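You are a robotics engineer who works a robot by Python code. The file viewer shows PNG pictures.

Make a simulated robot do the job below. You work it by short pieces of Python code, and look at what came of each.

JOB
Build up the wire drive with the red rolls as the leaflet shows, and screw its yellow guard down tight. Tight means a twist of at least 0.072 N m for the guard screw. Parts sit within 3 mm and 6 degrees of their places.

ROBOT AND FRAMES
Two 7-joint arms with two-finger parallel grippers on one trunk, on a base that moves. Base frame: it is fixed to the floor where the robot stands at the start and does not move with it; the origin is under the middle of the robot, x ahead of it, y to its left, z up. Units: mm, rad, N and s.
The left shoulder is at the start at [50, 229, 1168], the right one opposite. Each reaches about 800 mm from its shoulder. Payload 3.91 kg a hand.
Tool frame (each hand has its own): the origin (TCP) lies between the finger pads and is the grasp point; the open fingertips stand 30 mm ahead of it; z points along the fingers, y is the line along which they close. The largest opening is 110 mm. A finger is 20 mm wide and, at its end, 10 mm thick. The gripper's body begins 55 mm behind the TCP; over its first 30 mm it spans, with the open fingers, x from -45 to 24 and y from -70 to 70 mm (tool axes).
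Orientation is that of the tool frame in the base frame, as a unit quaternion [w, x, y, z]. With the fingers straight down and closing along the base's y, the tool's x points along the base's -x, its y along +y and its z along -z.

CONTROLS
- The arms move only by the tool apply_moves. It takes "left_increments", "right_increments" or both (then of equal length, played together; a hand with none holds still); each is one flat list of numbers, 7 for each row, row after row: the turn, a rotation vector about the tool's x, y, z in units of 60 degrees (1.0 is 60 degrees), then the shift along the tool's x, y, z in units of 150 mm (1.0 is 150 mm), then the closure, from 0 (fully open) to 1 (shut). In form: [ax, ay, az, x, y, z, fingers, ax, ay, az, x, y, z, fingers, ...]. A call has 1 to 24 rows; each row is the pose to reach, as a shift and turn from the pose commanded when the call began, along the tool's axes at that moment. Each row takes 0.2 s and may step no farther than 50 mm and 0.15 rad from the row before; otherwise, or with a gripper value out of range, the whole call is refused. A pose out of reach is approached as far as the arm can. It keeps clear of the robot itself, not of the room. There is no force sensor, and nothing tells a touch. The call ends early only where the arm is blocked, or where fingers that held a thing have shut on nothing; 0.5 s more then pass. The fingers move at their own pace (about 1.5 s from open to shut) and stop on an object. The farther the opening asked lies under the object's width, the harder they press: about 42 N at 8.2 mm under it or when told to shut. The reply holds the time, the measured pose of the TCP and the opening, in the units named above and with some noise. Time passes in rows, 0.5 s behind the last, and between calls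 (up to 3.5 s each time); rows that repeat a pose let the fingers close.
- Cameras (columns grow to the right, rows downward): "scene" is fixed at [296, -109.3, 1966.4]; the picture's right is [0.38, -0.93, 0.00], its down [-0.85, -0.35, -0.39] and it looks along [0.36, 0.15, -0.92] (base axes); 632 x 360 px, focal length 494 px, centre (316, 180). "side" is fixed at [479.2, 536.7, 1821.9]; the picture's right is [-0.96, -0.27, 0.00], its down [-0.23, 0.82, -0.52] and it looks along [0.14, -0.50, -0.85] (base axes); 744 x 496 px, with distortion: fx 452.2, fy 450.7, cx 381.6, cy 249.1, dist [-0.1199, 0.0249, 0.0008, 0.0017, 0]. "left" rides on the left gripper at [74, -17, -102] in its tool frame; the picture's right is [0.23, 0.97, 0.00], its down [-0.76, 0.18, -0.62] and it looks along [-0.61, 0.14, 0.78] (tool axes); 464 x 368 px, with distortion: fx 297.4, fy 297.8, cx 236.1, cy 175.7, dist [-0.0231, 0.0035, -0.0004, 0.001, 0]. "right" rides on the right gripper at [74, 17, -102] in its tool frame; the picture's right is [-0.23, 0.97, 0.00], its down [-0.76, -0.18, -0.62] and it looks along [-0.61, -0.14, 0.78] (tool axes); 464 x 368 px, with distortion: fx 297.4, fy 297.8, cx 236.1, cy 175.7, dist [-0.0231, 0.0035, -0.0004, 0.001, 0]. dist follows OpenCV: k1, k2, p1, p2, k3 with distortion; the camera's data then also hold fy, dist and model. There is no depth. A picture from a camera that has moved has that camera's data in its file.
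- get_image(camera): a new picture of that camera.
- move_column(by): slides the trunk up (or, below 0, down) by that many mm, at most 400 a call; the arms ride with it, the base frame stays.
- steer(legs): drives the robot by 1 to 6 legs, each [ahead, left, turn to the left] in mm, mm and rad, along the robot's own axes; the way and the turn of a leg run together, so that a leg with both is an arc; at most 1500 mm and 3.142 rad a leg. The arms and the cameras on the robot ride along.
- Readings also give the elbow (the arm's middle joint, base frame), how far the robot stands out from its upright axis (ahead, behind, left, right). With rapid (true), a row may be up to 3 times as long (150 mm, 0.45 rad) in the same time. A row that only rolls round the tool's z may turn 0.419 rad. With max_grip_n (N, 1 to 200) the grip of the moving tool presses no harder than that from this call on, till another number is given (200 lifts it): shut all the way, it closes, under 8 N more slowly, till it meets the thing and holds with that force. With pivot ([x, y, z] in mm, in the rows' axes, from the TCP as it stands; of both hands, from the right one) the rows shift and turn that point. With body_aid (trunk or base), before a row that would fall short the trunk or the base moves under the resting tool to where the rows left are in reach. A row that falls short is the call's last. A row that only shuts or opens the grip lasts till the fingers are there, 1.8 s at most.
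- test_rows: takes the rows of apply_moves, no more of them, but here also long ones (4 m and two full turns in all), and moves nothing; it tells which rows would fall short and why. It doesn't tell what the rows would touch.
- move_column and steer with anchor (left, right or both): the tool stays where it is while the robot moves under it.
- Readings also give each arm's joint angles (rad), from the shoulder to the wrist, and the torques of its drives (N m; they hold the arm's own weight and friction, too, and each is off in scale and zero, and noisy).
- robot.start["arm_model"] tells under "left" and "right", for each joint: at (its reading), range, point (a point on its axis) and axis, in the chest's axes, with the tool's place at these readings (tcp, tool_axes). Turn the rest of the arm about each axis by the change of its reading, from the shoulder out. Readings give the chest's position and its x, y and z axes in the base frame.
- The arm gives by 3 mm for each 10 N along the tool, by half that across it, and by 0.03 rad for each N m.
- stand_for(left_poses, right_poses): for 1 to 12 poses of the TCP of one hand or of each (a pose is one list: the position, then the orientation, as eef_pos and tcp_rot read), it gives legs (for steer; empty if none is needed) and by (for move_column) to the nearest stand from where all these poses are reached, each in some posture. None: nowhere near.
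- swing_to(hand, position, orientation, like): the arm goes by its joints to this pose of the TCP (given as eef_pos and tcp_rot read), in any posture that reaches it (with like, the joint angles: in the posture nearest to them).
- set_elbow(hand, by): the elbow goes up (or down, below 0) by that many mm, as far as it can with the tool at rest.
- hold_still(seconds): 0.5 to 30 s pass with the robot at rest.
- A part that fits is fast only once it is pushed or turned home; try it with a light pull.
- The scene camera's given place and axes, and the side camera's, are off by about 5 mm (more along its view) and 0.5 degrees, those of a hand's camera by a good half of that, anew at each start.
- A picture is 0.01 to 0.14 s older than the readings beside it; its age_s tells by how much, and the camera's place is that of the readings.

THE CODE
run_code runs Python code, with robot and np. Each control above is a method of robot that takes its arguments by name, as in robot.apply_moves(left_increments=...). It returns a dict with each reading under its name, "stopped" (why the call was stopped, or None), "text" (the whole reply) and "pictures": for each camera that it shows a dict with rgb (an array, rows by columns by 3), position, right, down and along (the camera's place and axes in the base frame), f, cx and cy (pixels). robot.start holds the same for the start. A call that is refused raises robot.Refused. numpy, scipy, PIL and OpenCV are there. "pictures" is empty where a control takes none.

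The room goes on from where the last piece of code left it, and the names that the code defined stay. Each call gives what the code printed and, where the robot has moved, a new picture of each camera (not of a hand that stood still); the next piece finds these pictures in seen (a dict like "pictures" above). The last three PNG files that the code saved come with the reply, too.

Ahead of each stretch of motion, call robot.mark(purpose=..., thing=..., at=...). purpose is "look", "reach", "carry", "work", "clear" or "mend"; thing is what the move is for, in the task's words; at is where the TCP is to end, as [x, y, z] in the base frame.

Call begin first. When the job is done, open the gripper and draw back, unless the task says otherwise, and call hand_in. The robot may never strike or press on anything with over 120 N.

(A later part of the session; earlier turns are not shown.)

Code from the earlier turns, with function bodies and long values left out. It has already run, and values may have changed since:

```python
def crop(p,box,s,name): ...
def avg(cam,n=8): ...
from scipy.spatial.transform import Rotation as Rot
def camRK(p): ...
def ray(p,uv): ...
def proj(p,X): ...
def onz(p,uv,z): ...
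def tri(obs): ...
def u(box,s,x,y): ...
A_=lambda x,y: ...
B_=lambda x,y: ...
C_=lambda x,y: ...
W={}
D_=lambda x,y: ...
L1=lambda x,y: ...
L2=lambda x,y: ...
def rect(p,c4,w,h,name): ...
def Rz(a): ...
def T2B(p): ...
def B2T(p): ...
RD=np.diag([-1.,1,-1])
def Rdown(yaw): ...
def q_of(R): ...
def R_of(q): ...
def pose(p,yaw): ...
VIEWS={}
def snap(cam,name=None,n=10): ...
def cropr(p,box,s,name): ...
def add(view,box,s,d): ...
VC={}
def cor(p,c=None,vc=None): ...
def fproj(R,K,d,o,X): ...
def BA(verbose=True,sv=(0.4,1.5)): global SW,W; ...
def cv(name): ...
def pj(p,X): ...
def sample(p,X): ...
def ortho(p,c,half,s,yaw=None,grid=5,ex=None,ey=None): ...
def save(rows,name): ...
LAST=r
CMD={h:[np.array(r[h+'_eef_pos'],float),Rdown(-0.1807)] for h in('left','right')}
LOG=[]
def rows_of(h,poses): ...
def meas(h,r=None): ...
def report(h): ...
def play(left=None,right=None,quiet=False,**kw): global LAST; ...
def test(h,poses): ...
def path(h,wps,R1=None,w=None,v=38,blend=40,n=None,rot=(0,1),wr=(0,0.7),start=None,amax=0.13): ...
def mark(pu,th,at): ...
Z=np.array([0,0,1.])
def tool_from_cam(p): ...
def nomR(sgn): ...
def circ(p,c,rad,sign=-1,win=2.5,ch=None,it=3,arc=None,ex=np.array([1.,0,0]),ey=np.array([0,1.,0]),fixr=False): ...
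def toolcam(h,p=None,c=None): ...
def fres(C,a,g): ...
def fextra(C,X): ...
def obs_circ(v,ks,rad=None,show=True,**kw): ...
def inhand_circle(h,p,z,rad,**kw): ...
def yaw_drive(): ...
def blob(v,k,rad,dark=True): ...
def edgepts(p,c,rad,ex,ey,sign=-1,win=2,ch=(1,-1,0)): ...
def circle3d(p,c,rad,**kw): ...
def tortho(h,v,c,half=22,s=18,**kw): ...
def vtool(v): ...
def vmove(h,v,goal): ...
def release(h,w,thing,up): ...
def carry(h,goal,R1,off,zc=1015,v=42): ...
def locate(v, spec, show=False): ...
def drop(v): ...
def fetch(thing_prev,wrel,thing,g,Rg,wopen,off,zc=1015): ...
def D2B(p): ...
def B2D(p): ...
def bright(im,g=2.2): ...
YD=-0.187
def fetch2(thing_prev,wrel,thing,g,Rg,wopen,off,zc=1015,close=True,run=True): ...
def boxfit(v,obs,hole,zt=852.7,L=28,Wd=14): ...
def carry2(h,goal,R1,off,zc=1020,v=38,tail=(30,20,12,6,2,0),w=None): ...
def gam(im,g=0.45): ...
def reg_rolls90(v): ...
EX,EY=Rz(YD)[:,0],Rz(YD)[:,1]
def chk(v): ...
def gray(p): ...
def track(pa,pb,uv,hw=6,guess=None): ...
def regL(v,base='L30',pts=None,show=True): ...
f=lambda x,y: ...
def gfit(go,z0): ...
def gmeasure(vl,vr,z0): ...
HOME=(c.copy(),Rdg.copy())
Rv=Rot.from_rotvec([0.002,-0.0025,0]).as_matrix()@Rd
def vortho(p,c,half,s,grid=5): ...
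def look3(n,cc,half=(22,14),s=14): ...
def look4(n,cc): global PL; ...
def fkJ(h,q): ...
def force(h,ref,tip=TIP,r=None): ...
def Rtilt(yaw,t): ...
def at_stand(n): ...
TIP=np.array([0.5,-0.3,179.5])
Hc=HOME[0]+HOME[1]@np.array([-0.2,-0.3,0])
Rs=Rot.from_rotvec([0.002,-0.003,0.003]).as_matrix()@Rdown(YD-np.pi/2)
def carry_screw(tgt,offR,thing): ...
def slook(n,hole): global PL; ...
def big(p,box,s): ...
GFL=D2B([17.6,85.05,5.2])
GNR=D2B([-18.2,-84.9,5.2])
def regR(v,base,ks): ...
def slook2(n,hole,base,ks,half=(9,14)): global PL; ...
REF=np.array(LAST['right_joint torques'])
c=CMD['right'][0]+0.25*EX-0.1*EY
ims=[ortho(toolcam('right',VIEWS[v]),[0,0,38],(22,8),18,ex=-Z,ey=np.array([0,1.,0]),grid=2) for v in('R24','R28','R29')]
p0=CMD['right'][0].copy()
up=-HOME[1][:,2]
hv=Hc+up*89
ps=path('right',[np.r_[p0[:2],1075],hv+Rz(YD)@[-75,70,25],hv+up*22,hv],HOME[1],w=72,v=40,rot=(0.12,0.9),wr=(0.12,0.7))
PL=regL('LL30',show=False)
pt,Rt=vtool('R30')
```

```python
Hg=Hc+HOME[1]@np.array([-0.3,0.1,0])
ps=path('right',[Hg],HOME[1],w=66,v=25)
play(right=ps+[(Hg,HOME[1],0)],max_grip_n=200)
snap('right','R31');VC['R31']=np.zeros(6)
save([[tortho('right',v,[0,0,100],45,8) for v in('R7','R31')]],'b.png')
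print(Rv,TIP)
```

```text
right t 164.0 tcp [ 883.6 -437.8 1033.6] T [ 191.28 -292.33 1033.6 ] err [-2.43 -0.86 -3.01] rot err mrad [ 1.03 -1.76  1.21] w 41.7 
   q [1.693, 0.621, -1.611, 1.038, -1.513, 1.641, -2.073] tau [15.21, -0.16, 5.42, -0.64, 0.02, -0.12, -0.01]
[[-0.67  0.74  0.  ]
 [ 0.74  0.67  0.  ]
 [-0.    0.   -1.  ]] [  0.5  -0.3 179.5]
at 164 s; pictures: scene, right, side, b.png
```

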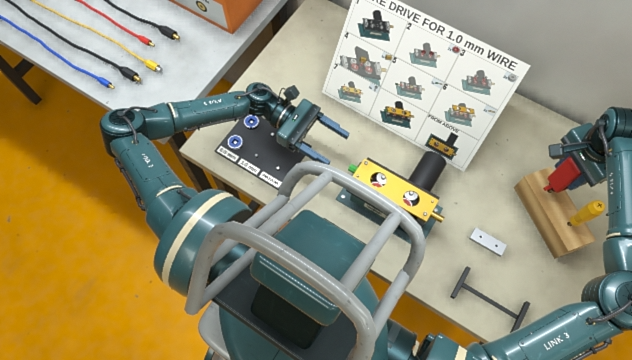

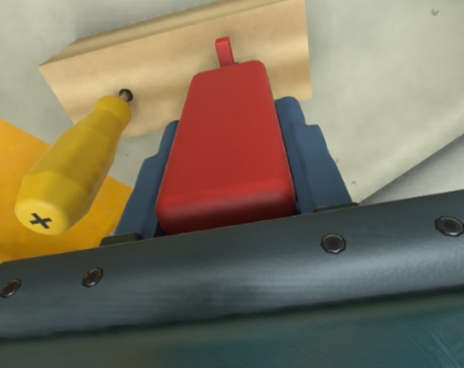

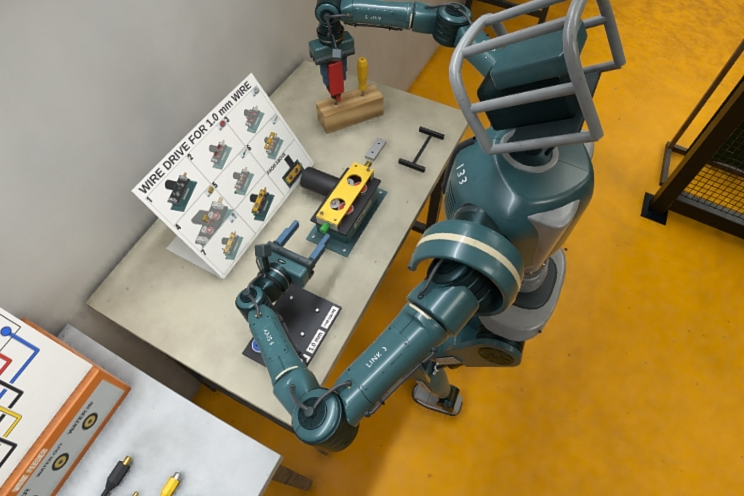

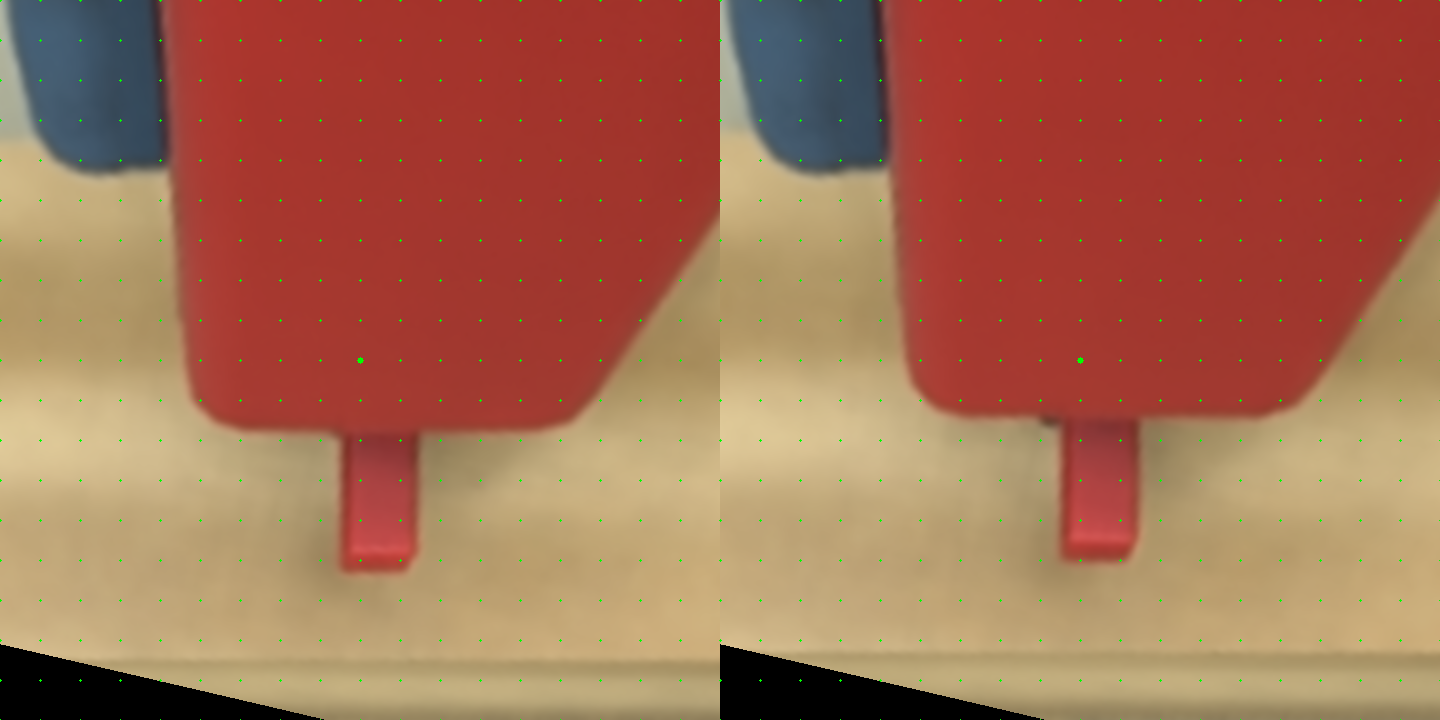

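```python
for k in['lf_br','lf_tr','lf_bl','lf_tl','yel_top']: print(k,B2D(W[k]))
p0=CMD['right'][0].copy()
SFL=GFL+Z*7.5+0.2*EX; SNR=GNR+Z*7.5+0.2*EX
tgt=SFL+Z*12-Rv@TIP; c=tgt-np.array([-0.8,-1.6,-2.5])
ps=path('right',[p0+up*125,np.r_[D2B([60,-120,0])[:2],1180],c+Z*25,c],Rv,v=42,blend=42,rot=(0.2,0.8))
print(len(ps),[B2D(p[0]+p[1]@TIP).round(0) for p in ps]); test('right',ps)
```

```text
lf_br [ 174.07 -112.84  -91.77]
lf_tr [ 321.4  -117.02  172.94]
lf_bl [178.15 304.44 -85.75]
lf_tl [333.02 300.59 174.22]
yel_top [ 146.12 -369.41  101.49]
18 [array([ 200., -297.,  -79.]), array([ 199., -296.,  -63.]), array([ 199., -296.,  -39.]), array([ 199., -296.,   -7.]), array([ 191., -286.,   30.]), array([ 168., -257.,   42.]), array([ 143., -225.,   46.]), array([ 118., -194.,   49.]), array([  93., -162.,   52.]), array([  71., -129.,   55.]), array([ 55., -92.,  56.]), array([ 47., -53.,  55.]), array([ 39., -14.,  54.]), array([31., 26., 53.]), array([24., 57., 53.]), array([20., 80., 48.]), array([18., 87., 35.]), array([18., 87., 27.])]
every row is in reach
at 164 s; pictures: scene, side
```

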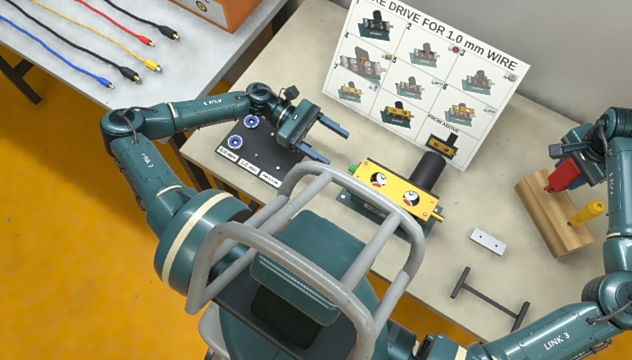

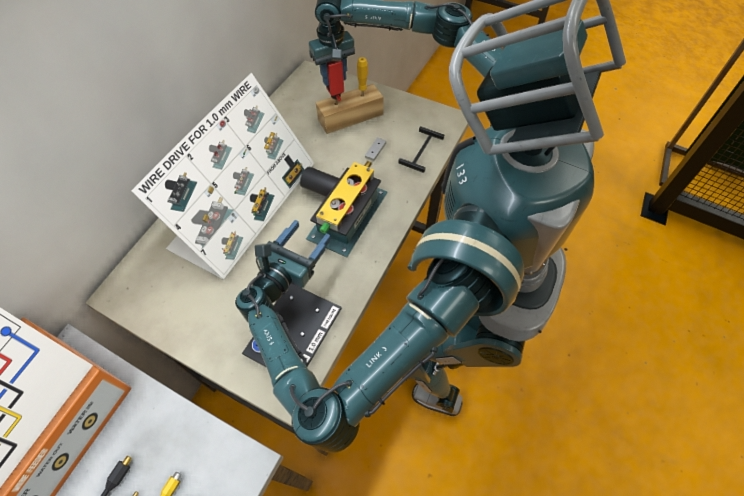

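```python
ps=[(p0+up*3,HOME[1],0)]+ps
mark('carry','power screwdriver to the first guard screw',tgt)
play(right=ps)
REF=np.array(LAST['right_joint torques'])
def dlook(n,S):
    for cam,v,b in(('right','R',None),('scene','SC','SC'),('side','SD','SD'),('left','LL',None)):
        snap(cam,v+n); VC[v+n]=np.zeros(6) if b is None else VC[b]
    global PL; PL=regL('LL'+n,show=False)
    save([[vortho(cv(v+n),S+Z*8,(25,12),14) for v in('SC','SD')]+[ortho(PL,S+Z*8,(25,12),14,ex=Z,ey=EX),tortho('right','R'+n,[0,0,181.5],(25,18),14)]],'b.png')
    pt,Rt=vtool('R'+n); print('tip-target D',Rz(-YD)@(pt+Rt@TIP-S),'tool-cmd',pt-CMD['right'][0])
dlook('32',SFL)
crop(VIEWS['LL32'],(100,0,340,170),5.5,'a.png')
```

```text
right t 168.2 tcp [ 779.6  -28.8 1150.5] T [  13.06   90.2  1150.5 ] err [-0.72 -0.11 -0.14] rot err mrad [-5.24 -4.82  1.18] w 41.7 
   q [1.998, -0.049, -1.557, 1.257, -1.166, 1.688, -1.157] tau [13.92, 4.21, 6.4, -2.52, 0.04, -0.11, -0.02]
tip-target D [ 1.63 -1.22 13.4 ] tool-cmd [-0.46 -2.64 -1.1 ]
at 168 s; pictures: scene, right, side, b.png, a.png
```

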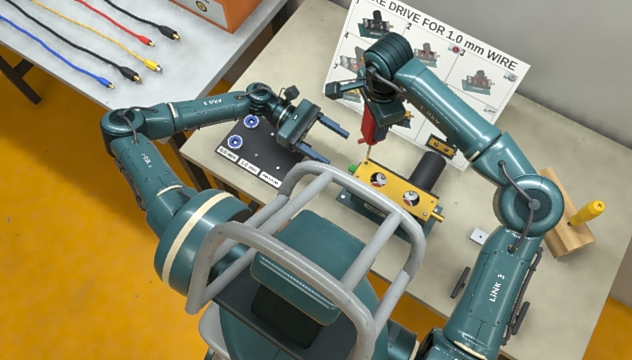

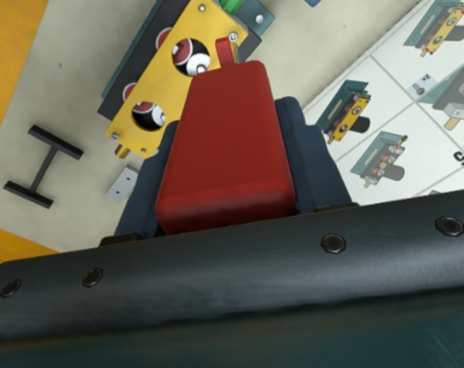

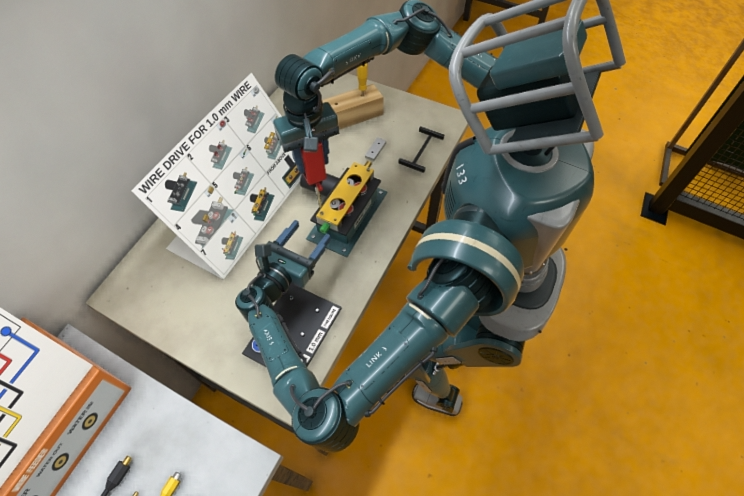

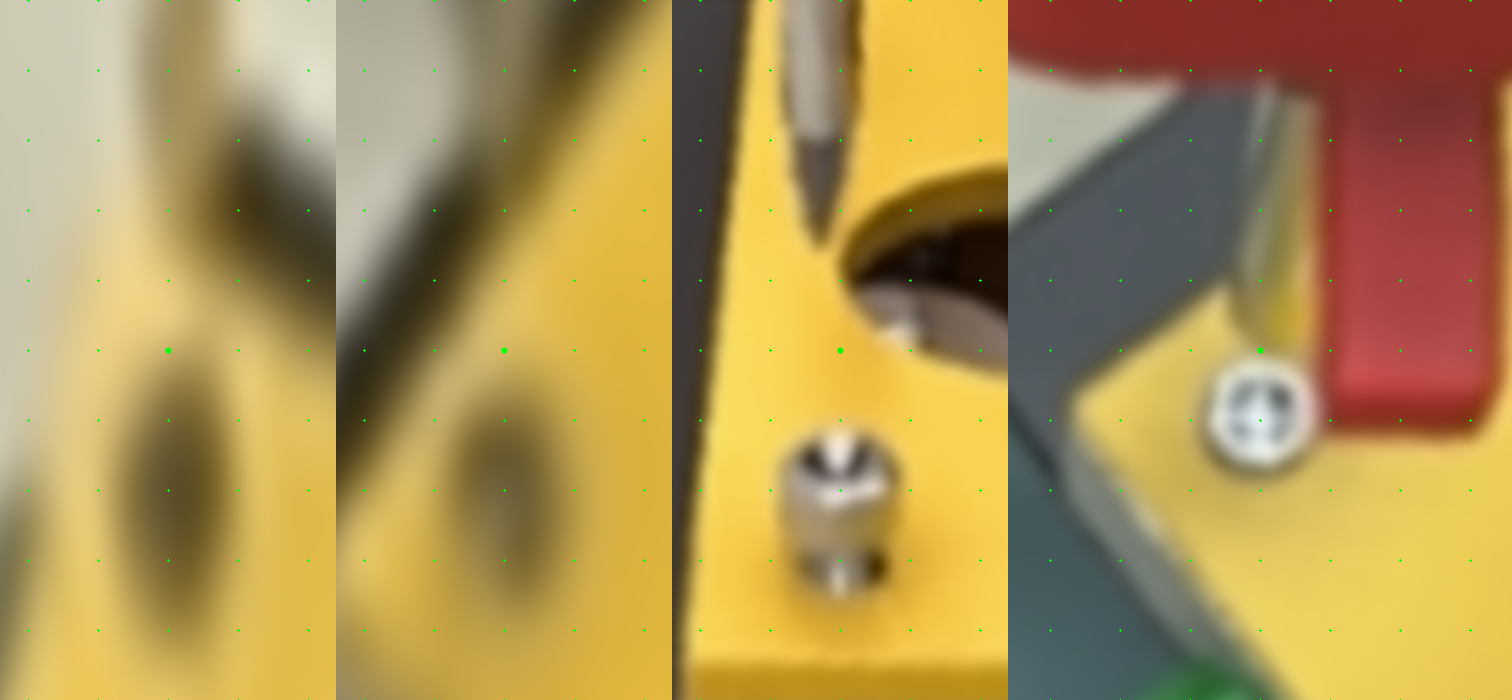

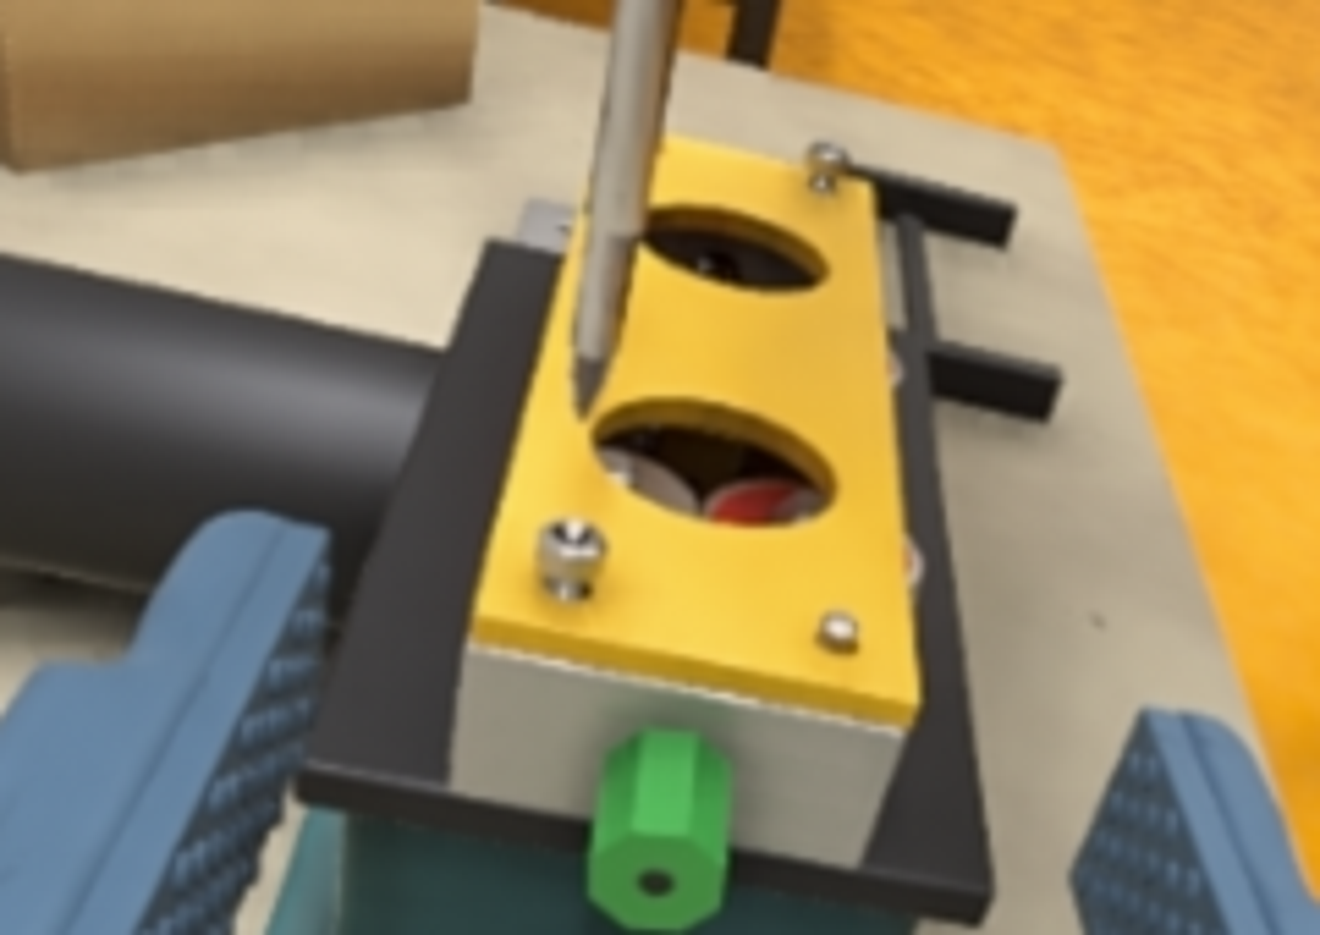

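```python
c=CMD['right'][0]-1.4*EX+0.4*EY-12.7*Z
mark('reach','first guard screw with the bit',c)
play(right=[(c+Z*8+0.6*EX,Rv,0),(c+Z*3,Rv,0),(c,Rv,0)])
REF=np.array(LAST['right_joint torques'])
TIP=np.array([0,-0.3,178.3])
dlook('33',SFL)
```

```text
right t 169.1 tcp [ 778.   -29.1 1136.1] T [  11.54   89.61 1136.1 ] err [-1.02 -1.07 -1.84] rot err mrad [-2.6  -3.8   1.19] w 41.7 
   q [1.979, -0.044, -1.569, 1.288, -1.18, 1.663, -1.143] tau [13.62, 3.92, 6.49, -2.53, -0.08, -0.1, 0.0]
tip-target D [-0.07 -0.19  0.7 ] tool-cmd [-0.45 -1.84 -2.3 ]
at 169 s; pictures: scene, right, side, b.png
```

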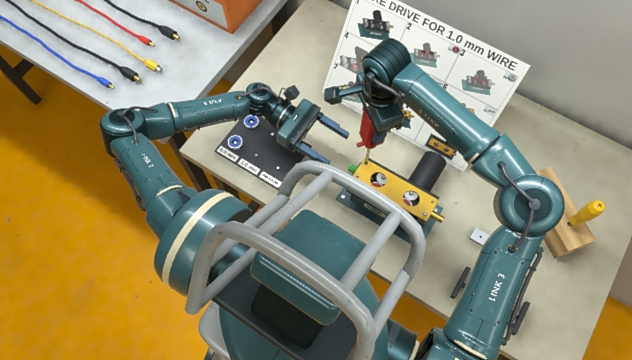

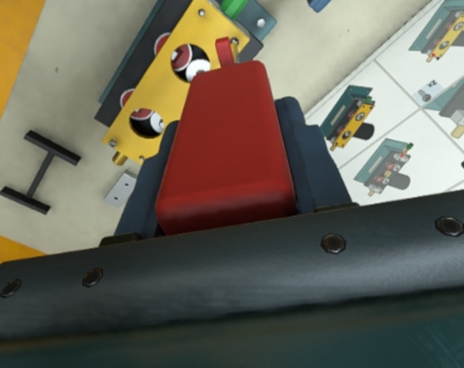

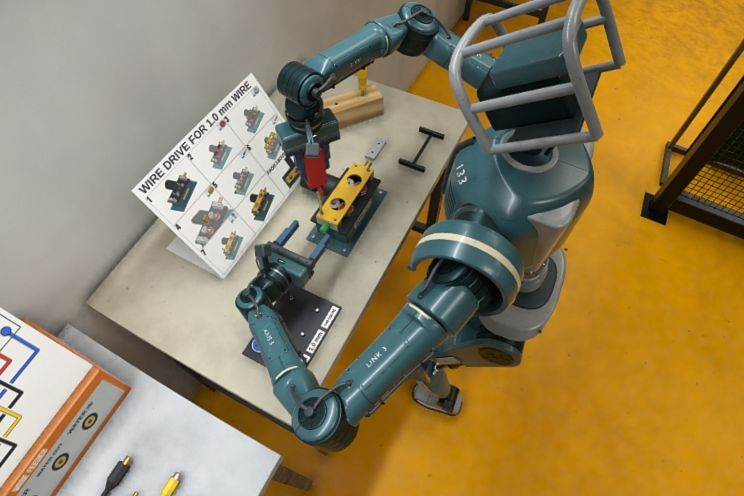

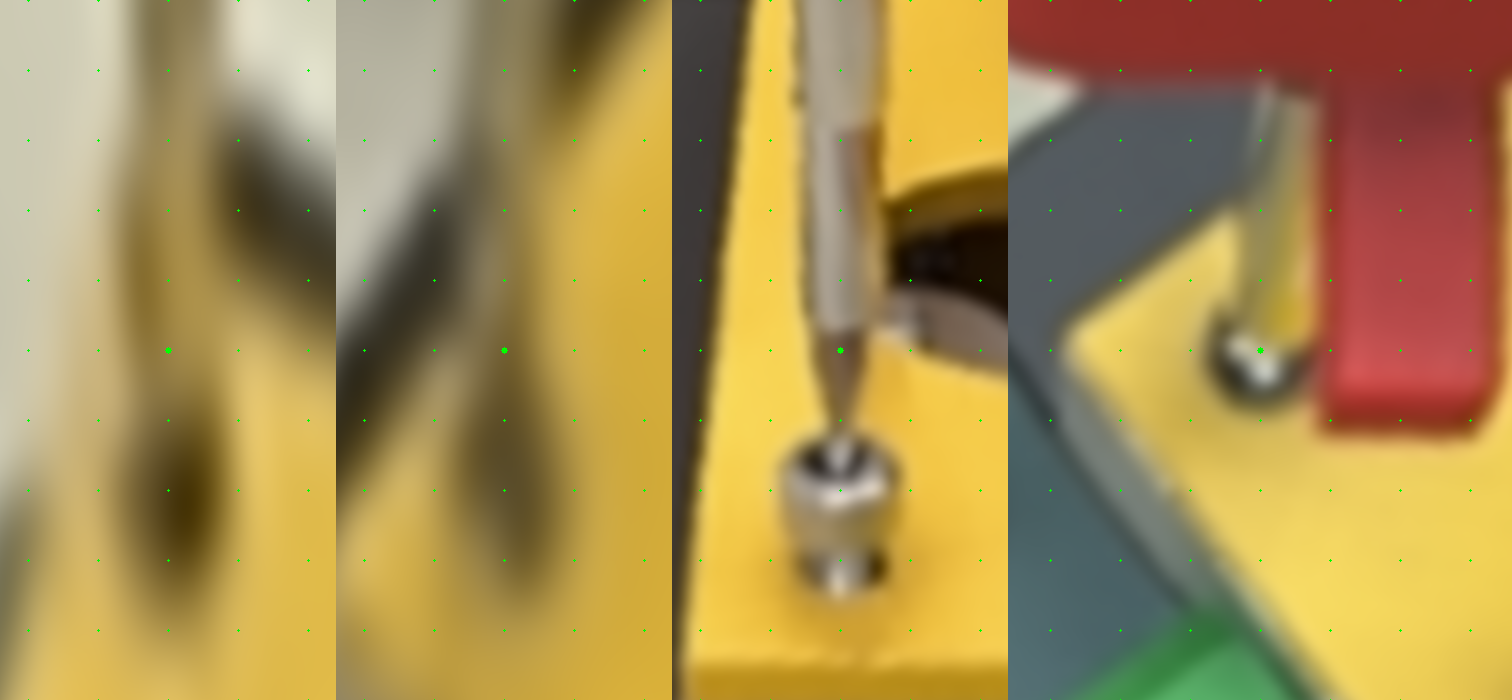

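```python
C1=CMD['right'][0]+0.15*EY
mark('work','first guard screw',C1-Z*18)
play(right=[(C1-Z*z,Rv,0) for z in(1.5,3,4.5,6.5,9,11.5,13,14)])
force('right',REF,tip=TIP)
def film(S,n=8,half=(14,7)):
    ims=[];ts=[]
    for i in range(n):
        r=robot.get_image(camera='left'); q=dict(PL); q['rgb']=np.asarray(r['pictures']['left']['rgb']).astype(float)
        ims.append(ortho(q,S,half,14,ex=Z,ey=EX,grid=2)); ts.append(r.get('clock'))
    print(ts, r['text'][:300]); save([ims],'a.png'); return r
r=film(SFL)
```

```text
right t 171.1 tcp [ 777.6  -29.2 1130.9] T [  11.17   89.44 1130.9 ] err [-1.44 -1.31  6.96] rot err mrad [-1.79 -1.96 -0.64] w 41.7 
   q [1.967, -0.042, -1.574, 1.295, -1.189, 1.655, -1.138] tau [7.92, 0.65, 2.48, -1.29, 0.21, -0.65, -0.04]
force on tip (robot axes) N [ 0.29 -1.66 15.91]  tau7 -0.04
[None, None, None, None, None, None, None, None] taken
at 172 s; pictures: scene, right, side, a.png
```

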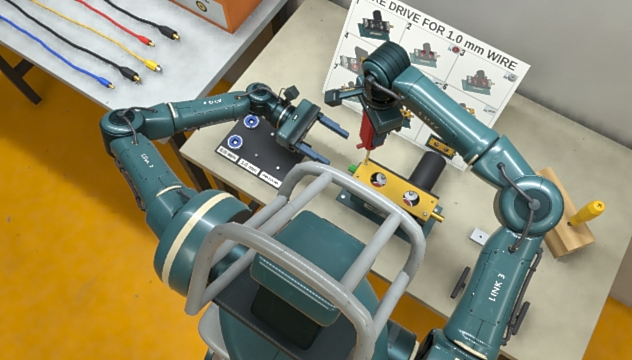

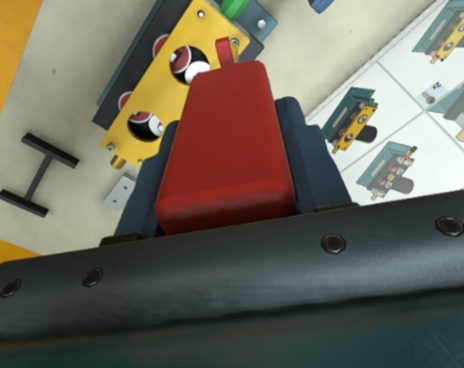

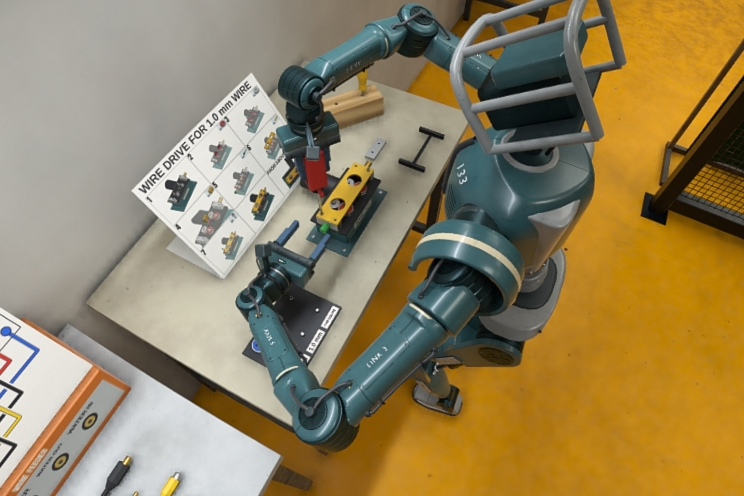

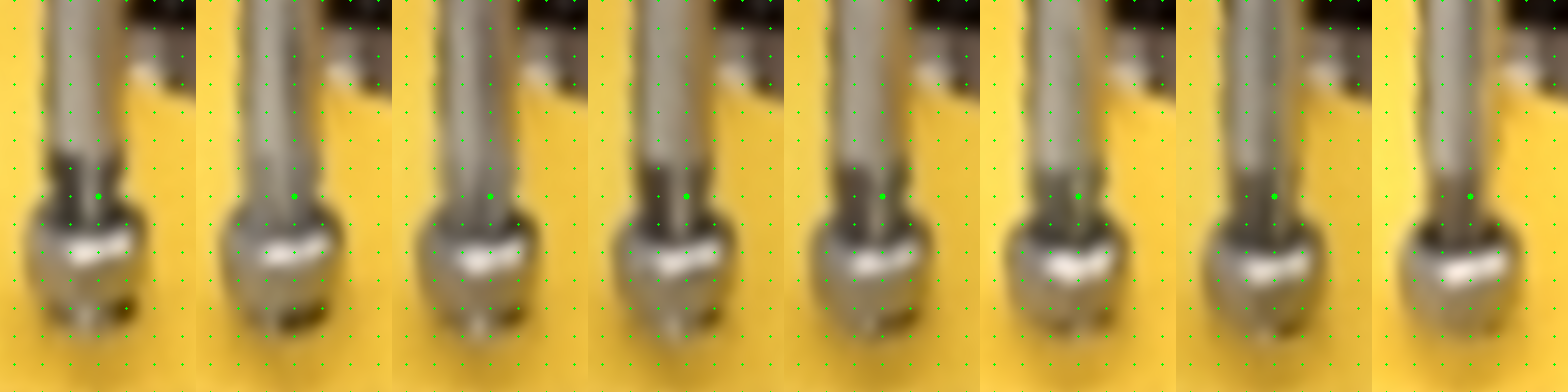

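```python
play(right=[(C1-Z*z,Rv,0) for z in(15,16,17,18,19)])
force('right',REF,tip=TIP)
r=film(SFL)
```

```text
right t 176.0 tcp [ 777.   -30.1 1128.6] T [  10.75   88.44 1128.6 ] err [-2.04 -2.21  9.66] rot err mrad [-0.58 -9.09 16.41] w 41.7 
   q [1.962, -0.04, -1.576, 1.304, -1.196, 1.648, -1.148] tau [6.93, 0.77, 1.5, -1.25, 0.22, -0.7, 0.5]
force on tip (robot axes) N [ 0.11 -1.76 18.78]  tau7 0.5
[None, None, None, None, None, None, None, None] taken
at 176 s; pictures: scene, side, a.png
```

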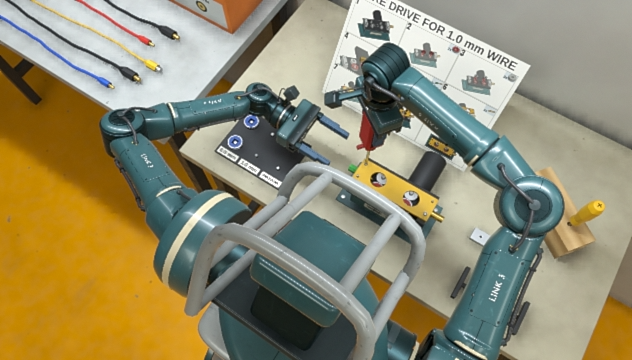

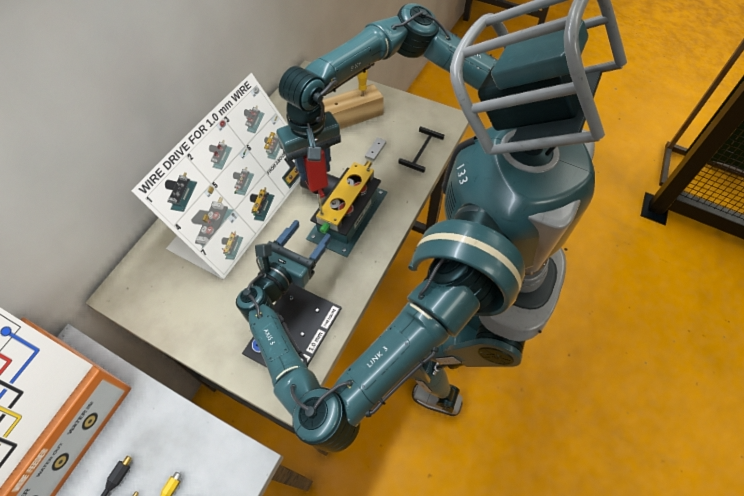

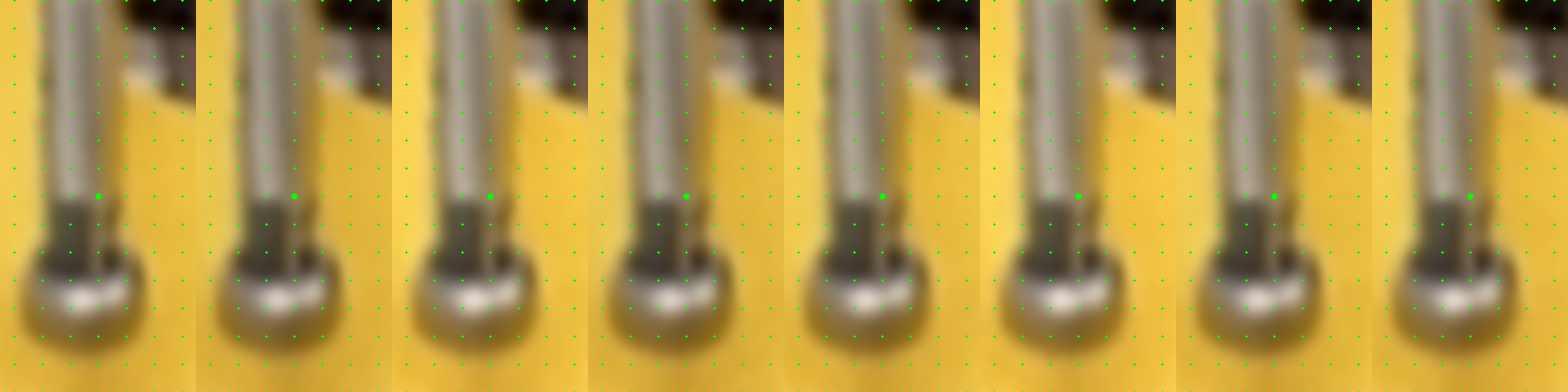

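```python
c=C1+SNR-SFL+Z*7
ps=[(C1-Z*z,Rv,0) for z in(14,7,0)]+path('right',[C1+Z*32,c+Z*25,c],Rv,v=36,blend=24,start=(C1,Rv,0))
print(len(ps),[B2D(p[0]+p[1]@TIP).round(0) for p in ps])
mark('carry','power screwdriver to the second guard screw',c)
play(right=ps)
REF=np.array(LAST['right_joint torques'])
dlook('34',SNR)
crop(VIEWS['LL34'],(100,0,340,170),5.5,'a.png')
```

```text
13 [array([17., 87.,  2.]), array([17., 87.,  9.]), array([17., 87., 16.]), array([17., 87., 23.]), array([17., 85., 39.]), array([13., 66., 48.]), array([ 6., 35., 48.]), array([ 0.,  5., 48.]), array([ -6., -25.,  48.]), array([-13., -56.,  48.]), array([-17., -78.,  44.]), array([-19., -83.,  30.]), array([-19., -83.,  23.])]
right t 179.1 tcp [ 713.  -188.5 1144.1] T [ -22.69  -79.1  1144.1 ] err [ 0.73 -0.28 -0.84] rot err mrad [ 6.13  1.09 -1.43] w 41.7 
   q [2.002, 0.518, -1.532, 1.841, -1.136, 1.7, -1.126] tau [12.65, 0.62, 6.93, -2.61, -0.01, -0.27, 0.04]
tip-target D [-0.08  1.21  8.2 ] tool-cmd [ 0.61 -2.05 -1.81]
at 179 s; pictures: scene, right, side, b.png, a.png
```

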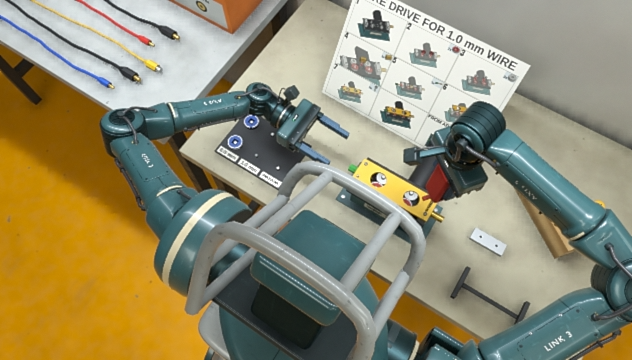

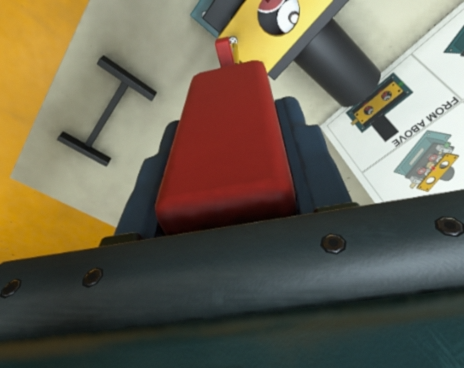

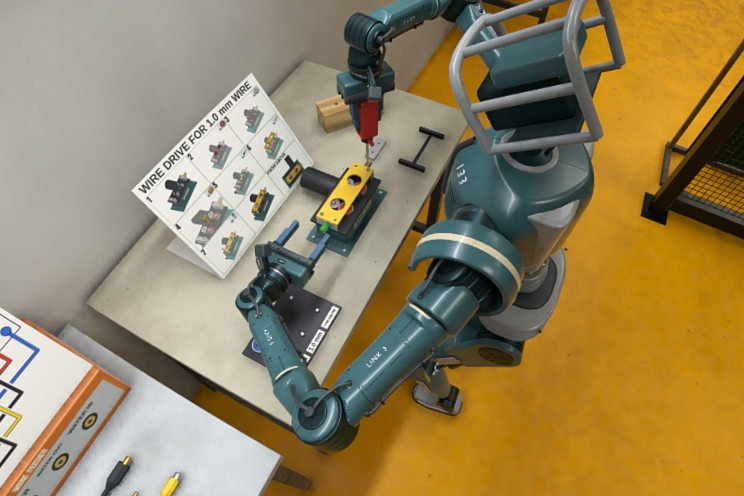

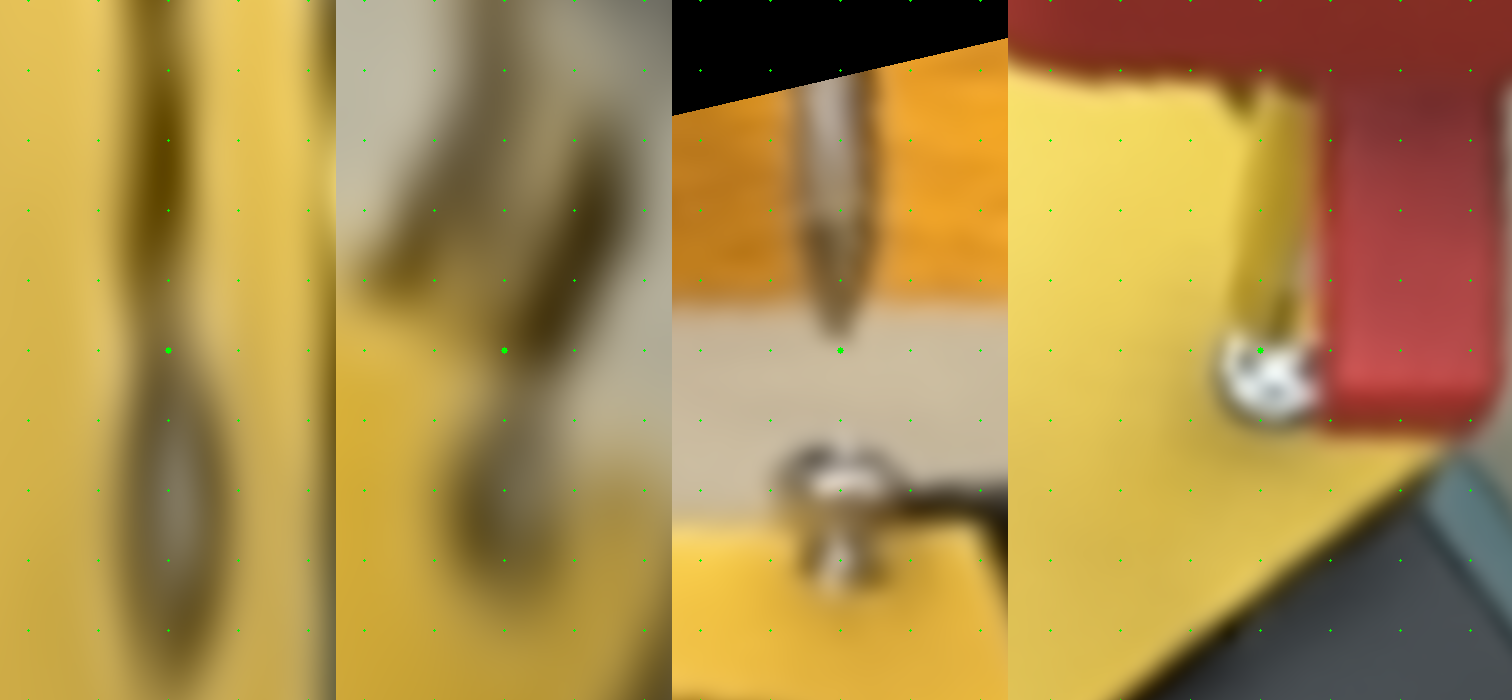

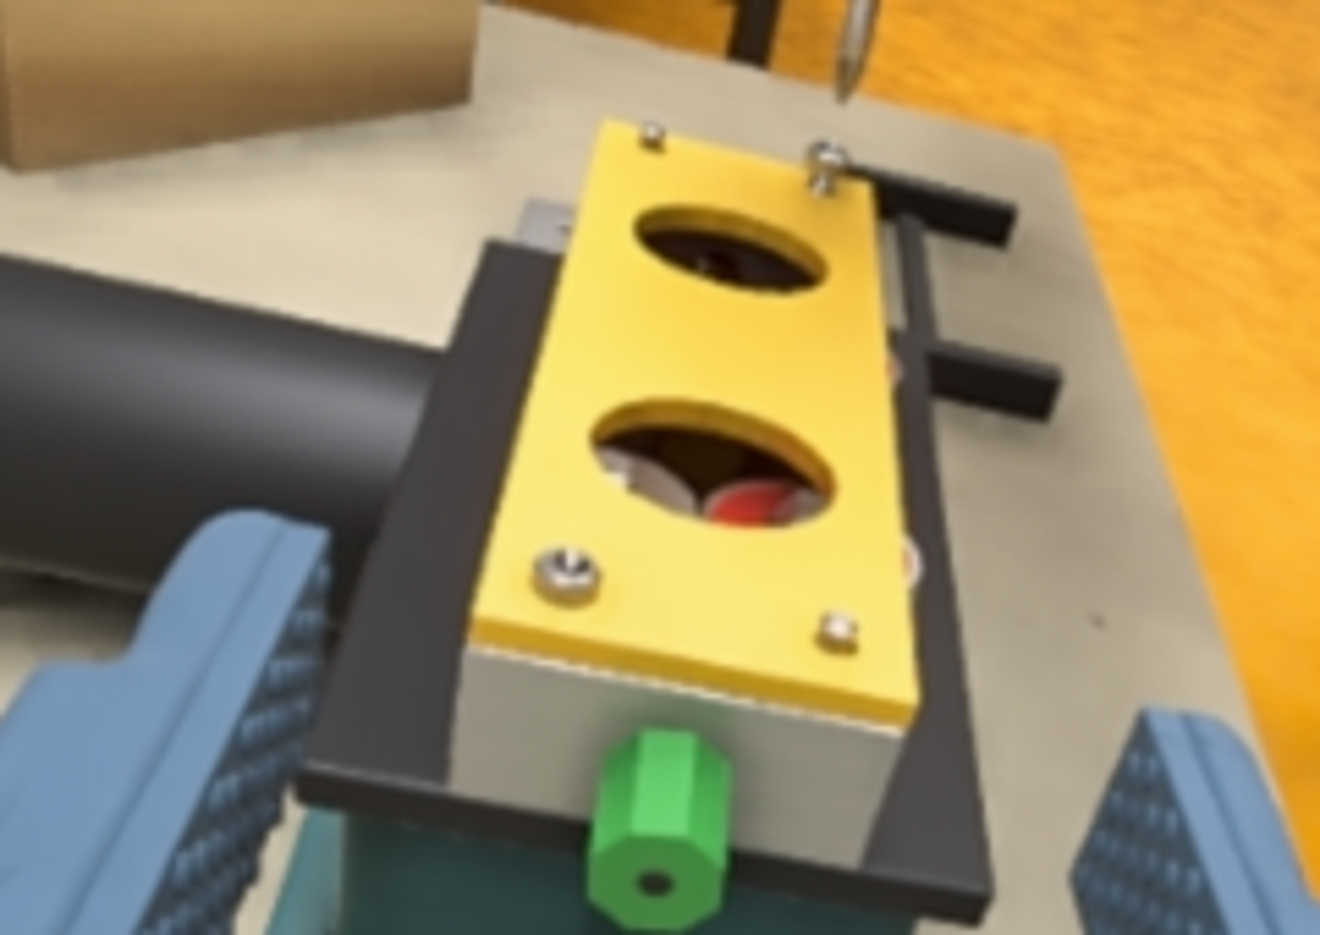

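```python
C2=CMD['right'][0]-0.1*EX-1.2*EY-7.4*Z
mark('work','second guard screw',C2-Z*19)
zs=[-5.5,-2.5,0,1.5,3,4.5,6.5,9,11.5,13,14]+list(np.linspace(14.4,19,13))
play(right=[(C2-Z*z,Rv,0) for z in zs])
force('right',REF,tip=TIP)
r=film(SNR)
```

```text
right t 184.2 tcp [ 709.  -189.7 1127.2] T [ -26.4   -81.02 1127.2 ] err [-2.95 -0.32  8.66] rot err mrad [-5.05 -9.3  18.24] w 41.7 
   q [1.974, 0.525, -1.543, 1.881, -1.178, 1.676, -1.126] tau [4.63, -0.31, 0.37, -1.49, 0.11, -0.56, 0.62]
force on tip (robot axes) N [-0.34 -0.78 22.42]  tau7 0.58
[None, None, None, None, None, None, None, None] taken
at 184 s; pictures: scene, right, side, a.png
```

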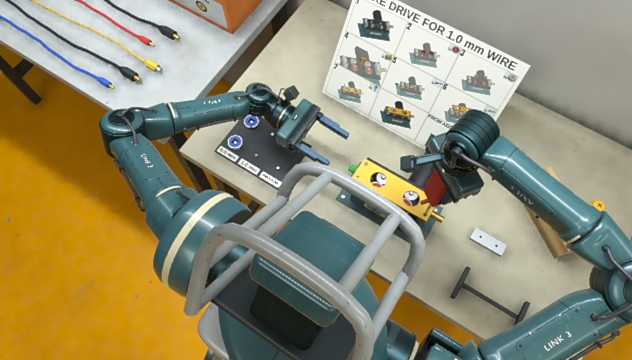

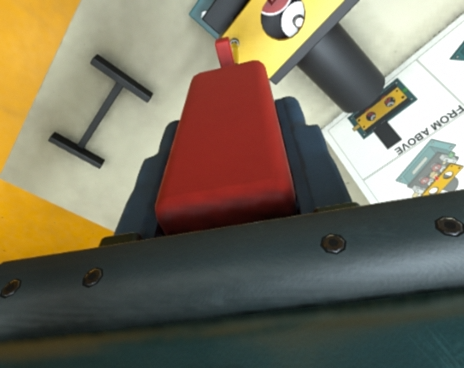

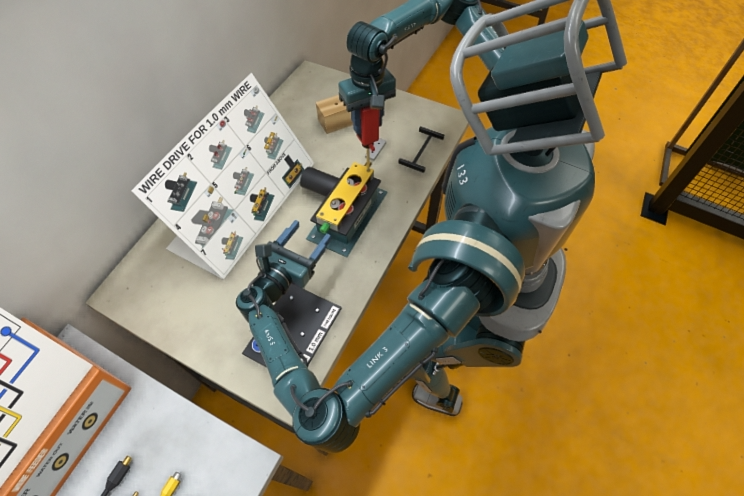

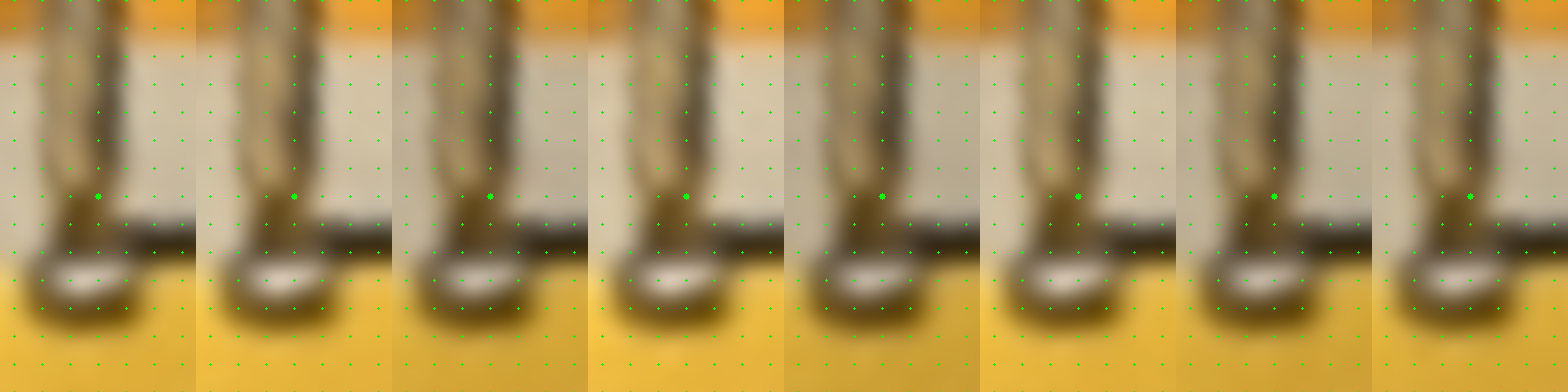

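```python
ps=[(C2-Z*z,Rv,0) for z in(14,7,0)]+path('right',[C2+Z*36,Hg+up*120,Hg+up*76],HOME[1],v=38,blend=28,rot=(0.2,0.8),start=(C2,Rv,0))
print(len(ps),[B2D(p[0]+p[1]@TIP).round(0) for p in ps])
mark('carry','power screwdriver back to its stand',Hg)
play(right=ps); REF=np.array(LAST['right_joint torques'])
at_stand('35')
save([[tortho('right',v,[0,0,190],(25,20),14) for v in('R17','R35')]+[vortho(cv(v),W['red_hole']+Z*15,(25,12),14) for v in('SC17','SC35')]],'a.png')
snap('left','LL35'); VC['LL35']=np.zeros(6); crop(VIEWS['LL35'],(100,0,340,170),5.5,'c.png')
```

```text
17 [array([-19., -84.,   1.]), array([-19., -84.,   8.]), array([-19., -84.,  15.]), array([-19., -84.,  23.]), array([-18., -84.,  37.]), array([ -7., -96.,  49.]), array([  14., -116.,   49.]), array([  40., -142.,   47.]), array([  67., -167.,   45.]), array([  93., -193.,   43.]), array([ 119., -219.,   41.]), array([ 146., -244.,   39.]), array([ 172., -270.,   36.]), array([ 192., -290.,   31.]), array([ 199., -296.,   12.]), array([ 199., -296.,   -2.]), array([ 199., -296.,  -10.])]
right t 188.1 tcp [ 884.4 -436.2 1110.4] T [ 191.77 -290.61 1110.4 ] err [-0.91 -0.05 -2.2 ] rot err mrad [ 5.1   7.36 -3.28] w 41.7 
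   q [1.829, 0.562, -1.614, 0.923, -1.457, 1.773, -2.119] tau [17.22, -0.1, 5.84, -0.54, -0.01, -0.15, 0.03]
[-0.23  3.   13.51] [ -2.29  -2.13 191.83]
at 188 s; pictures: scene, right, side, b.png, a.png, c.png
```

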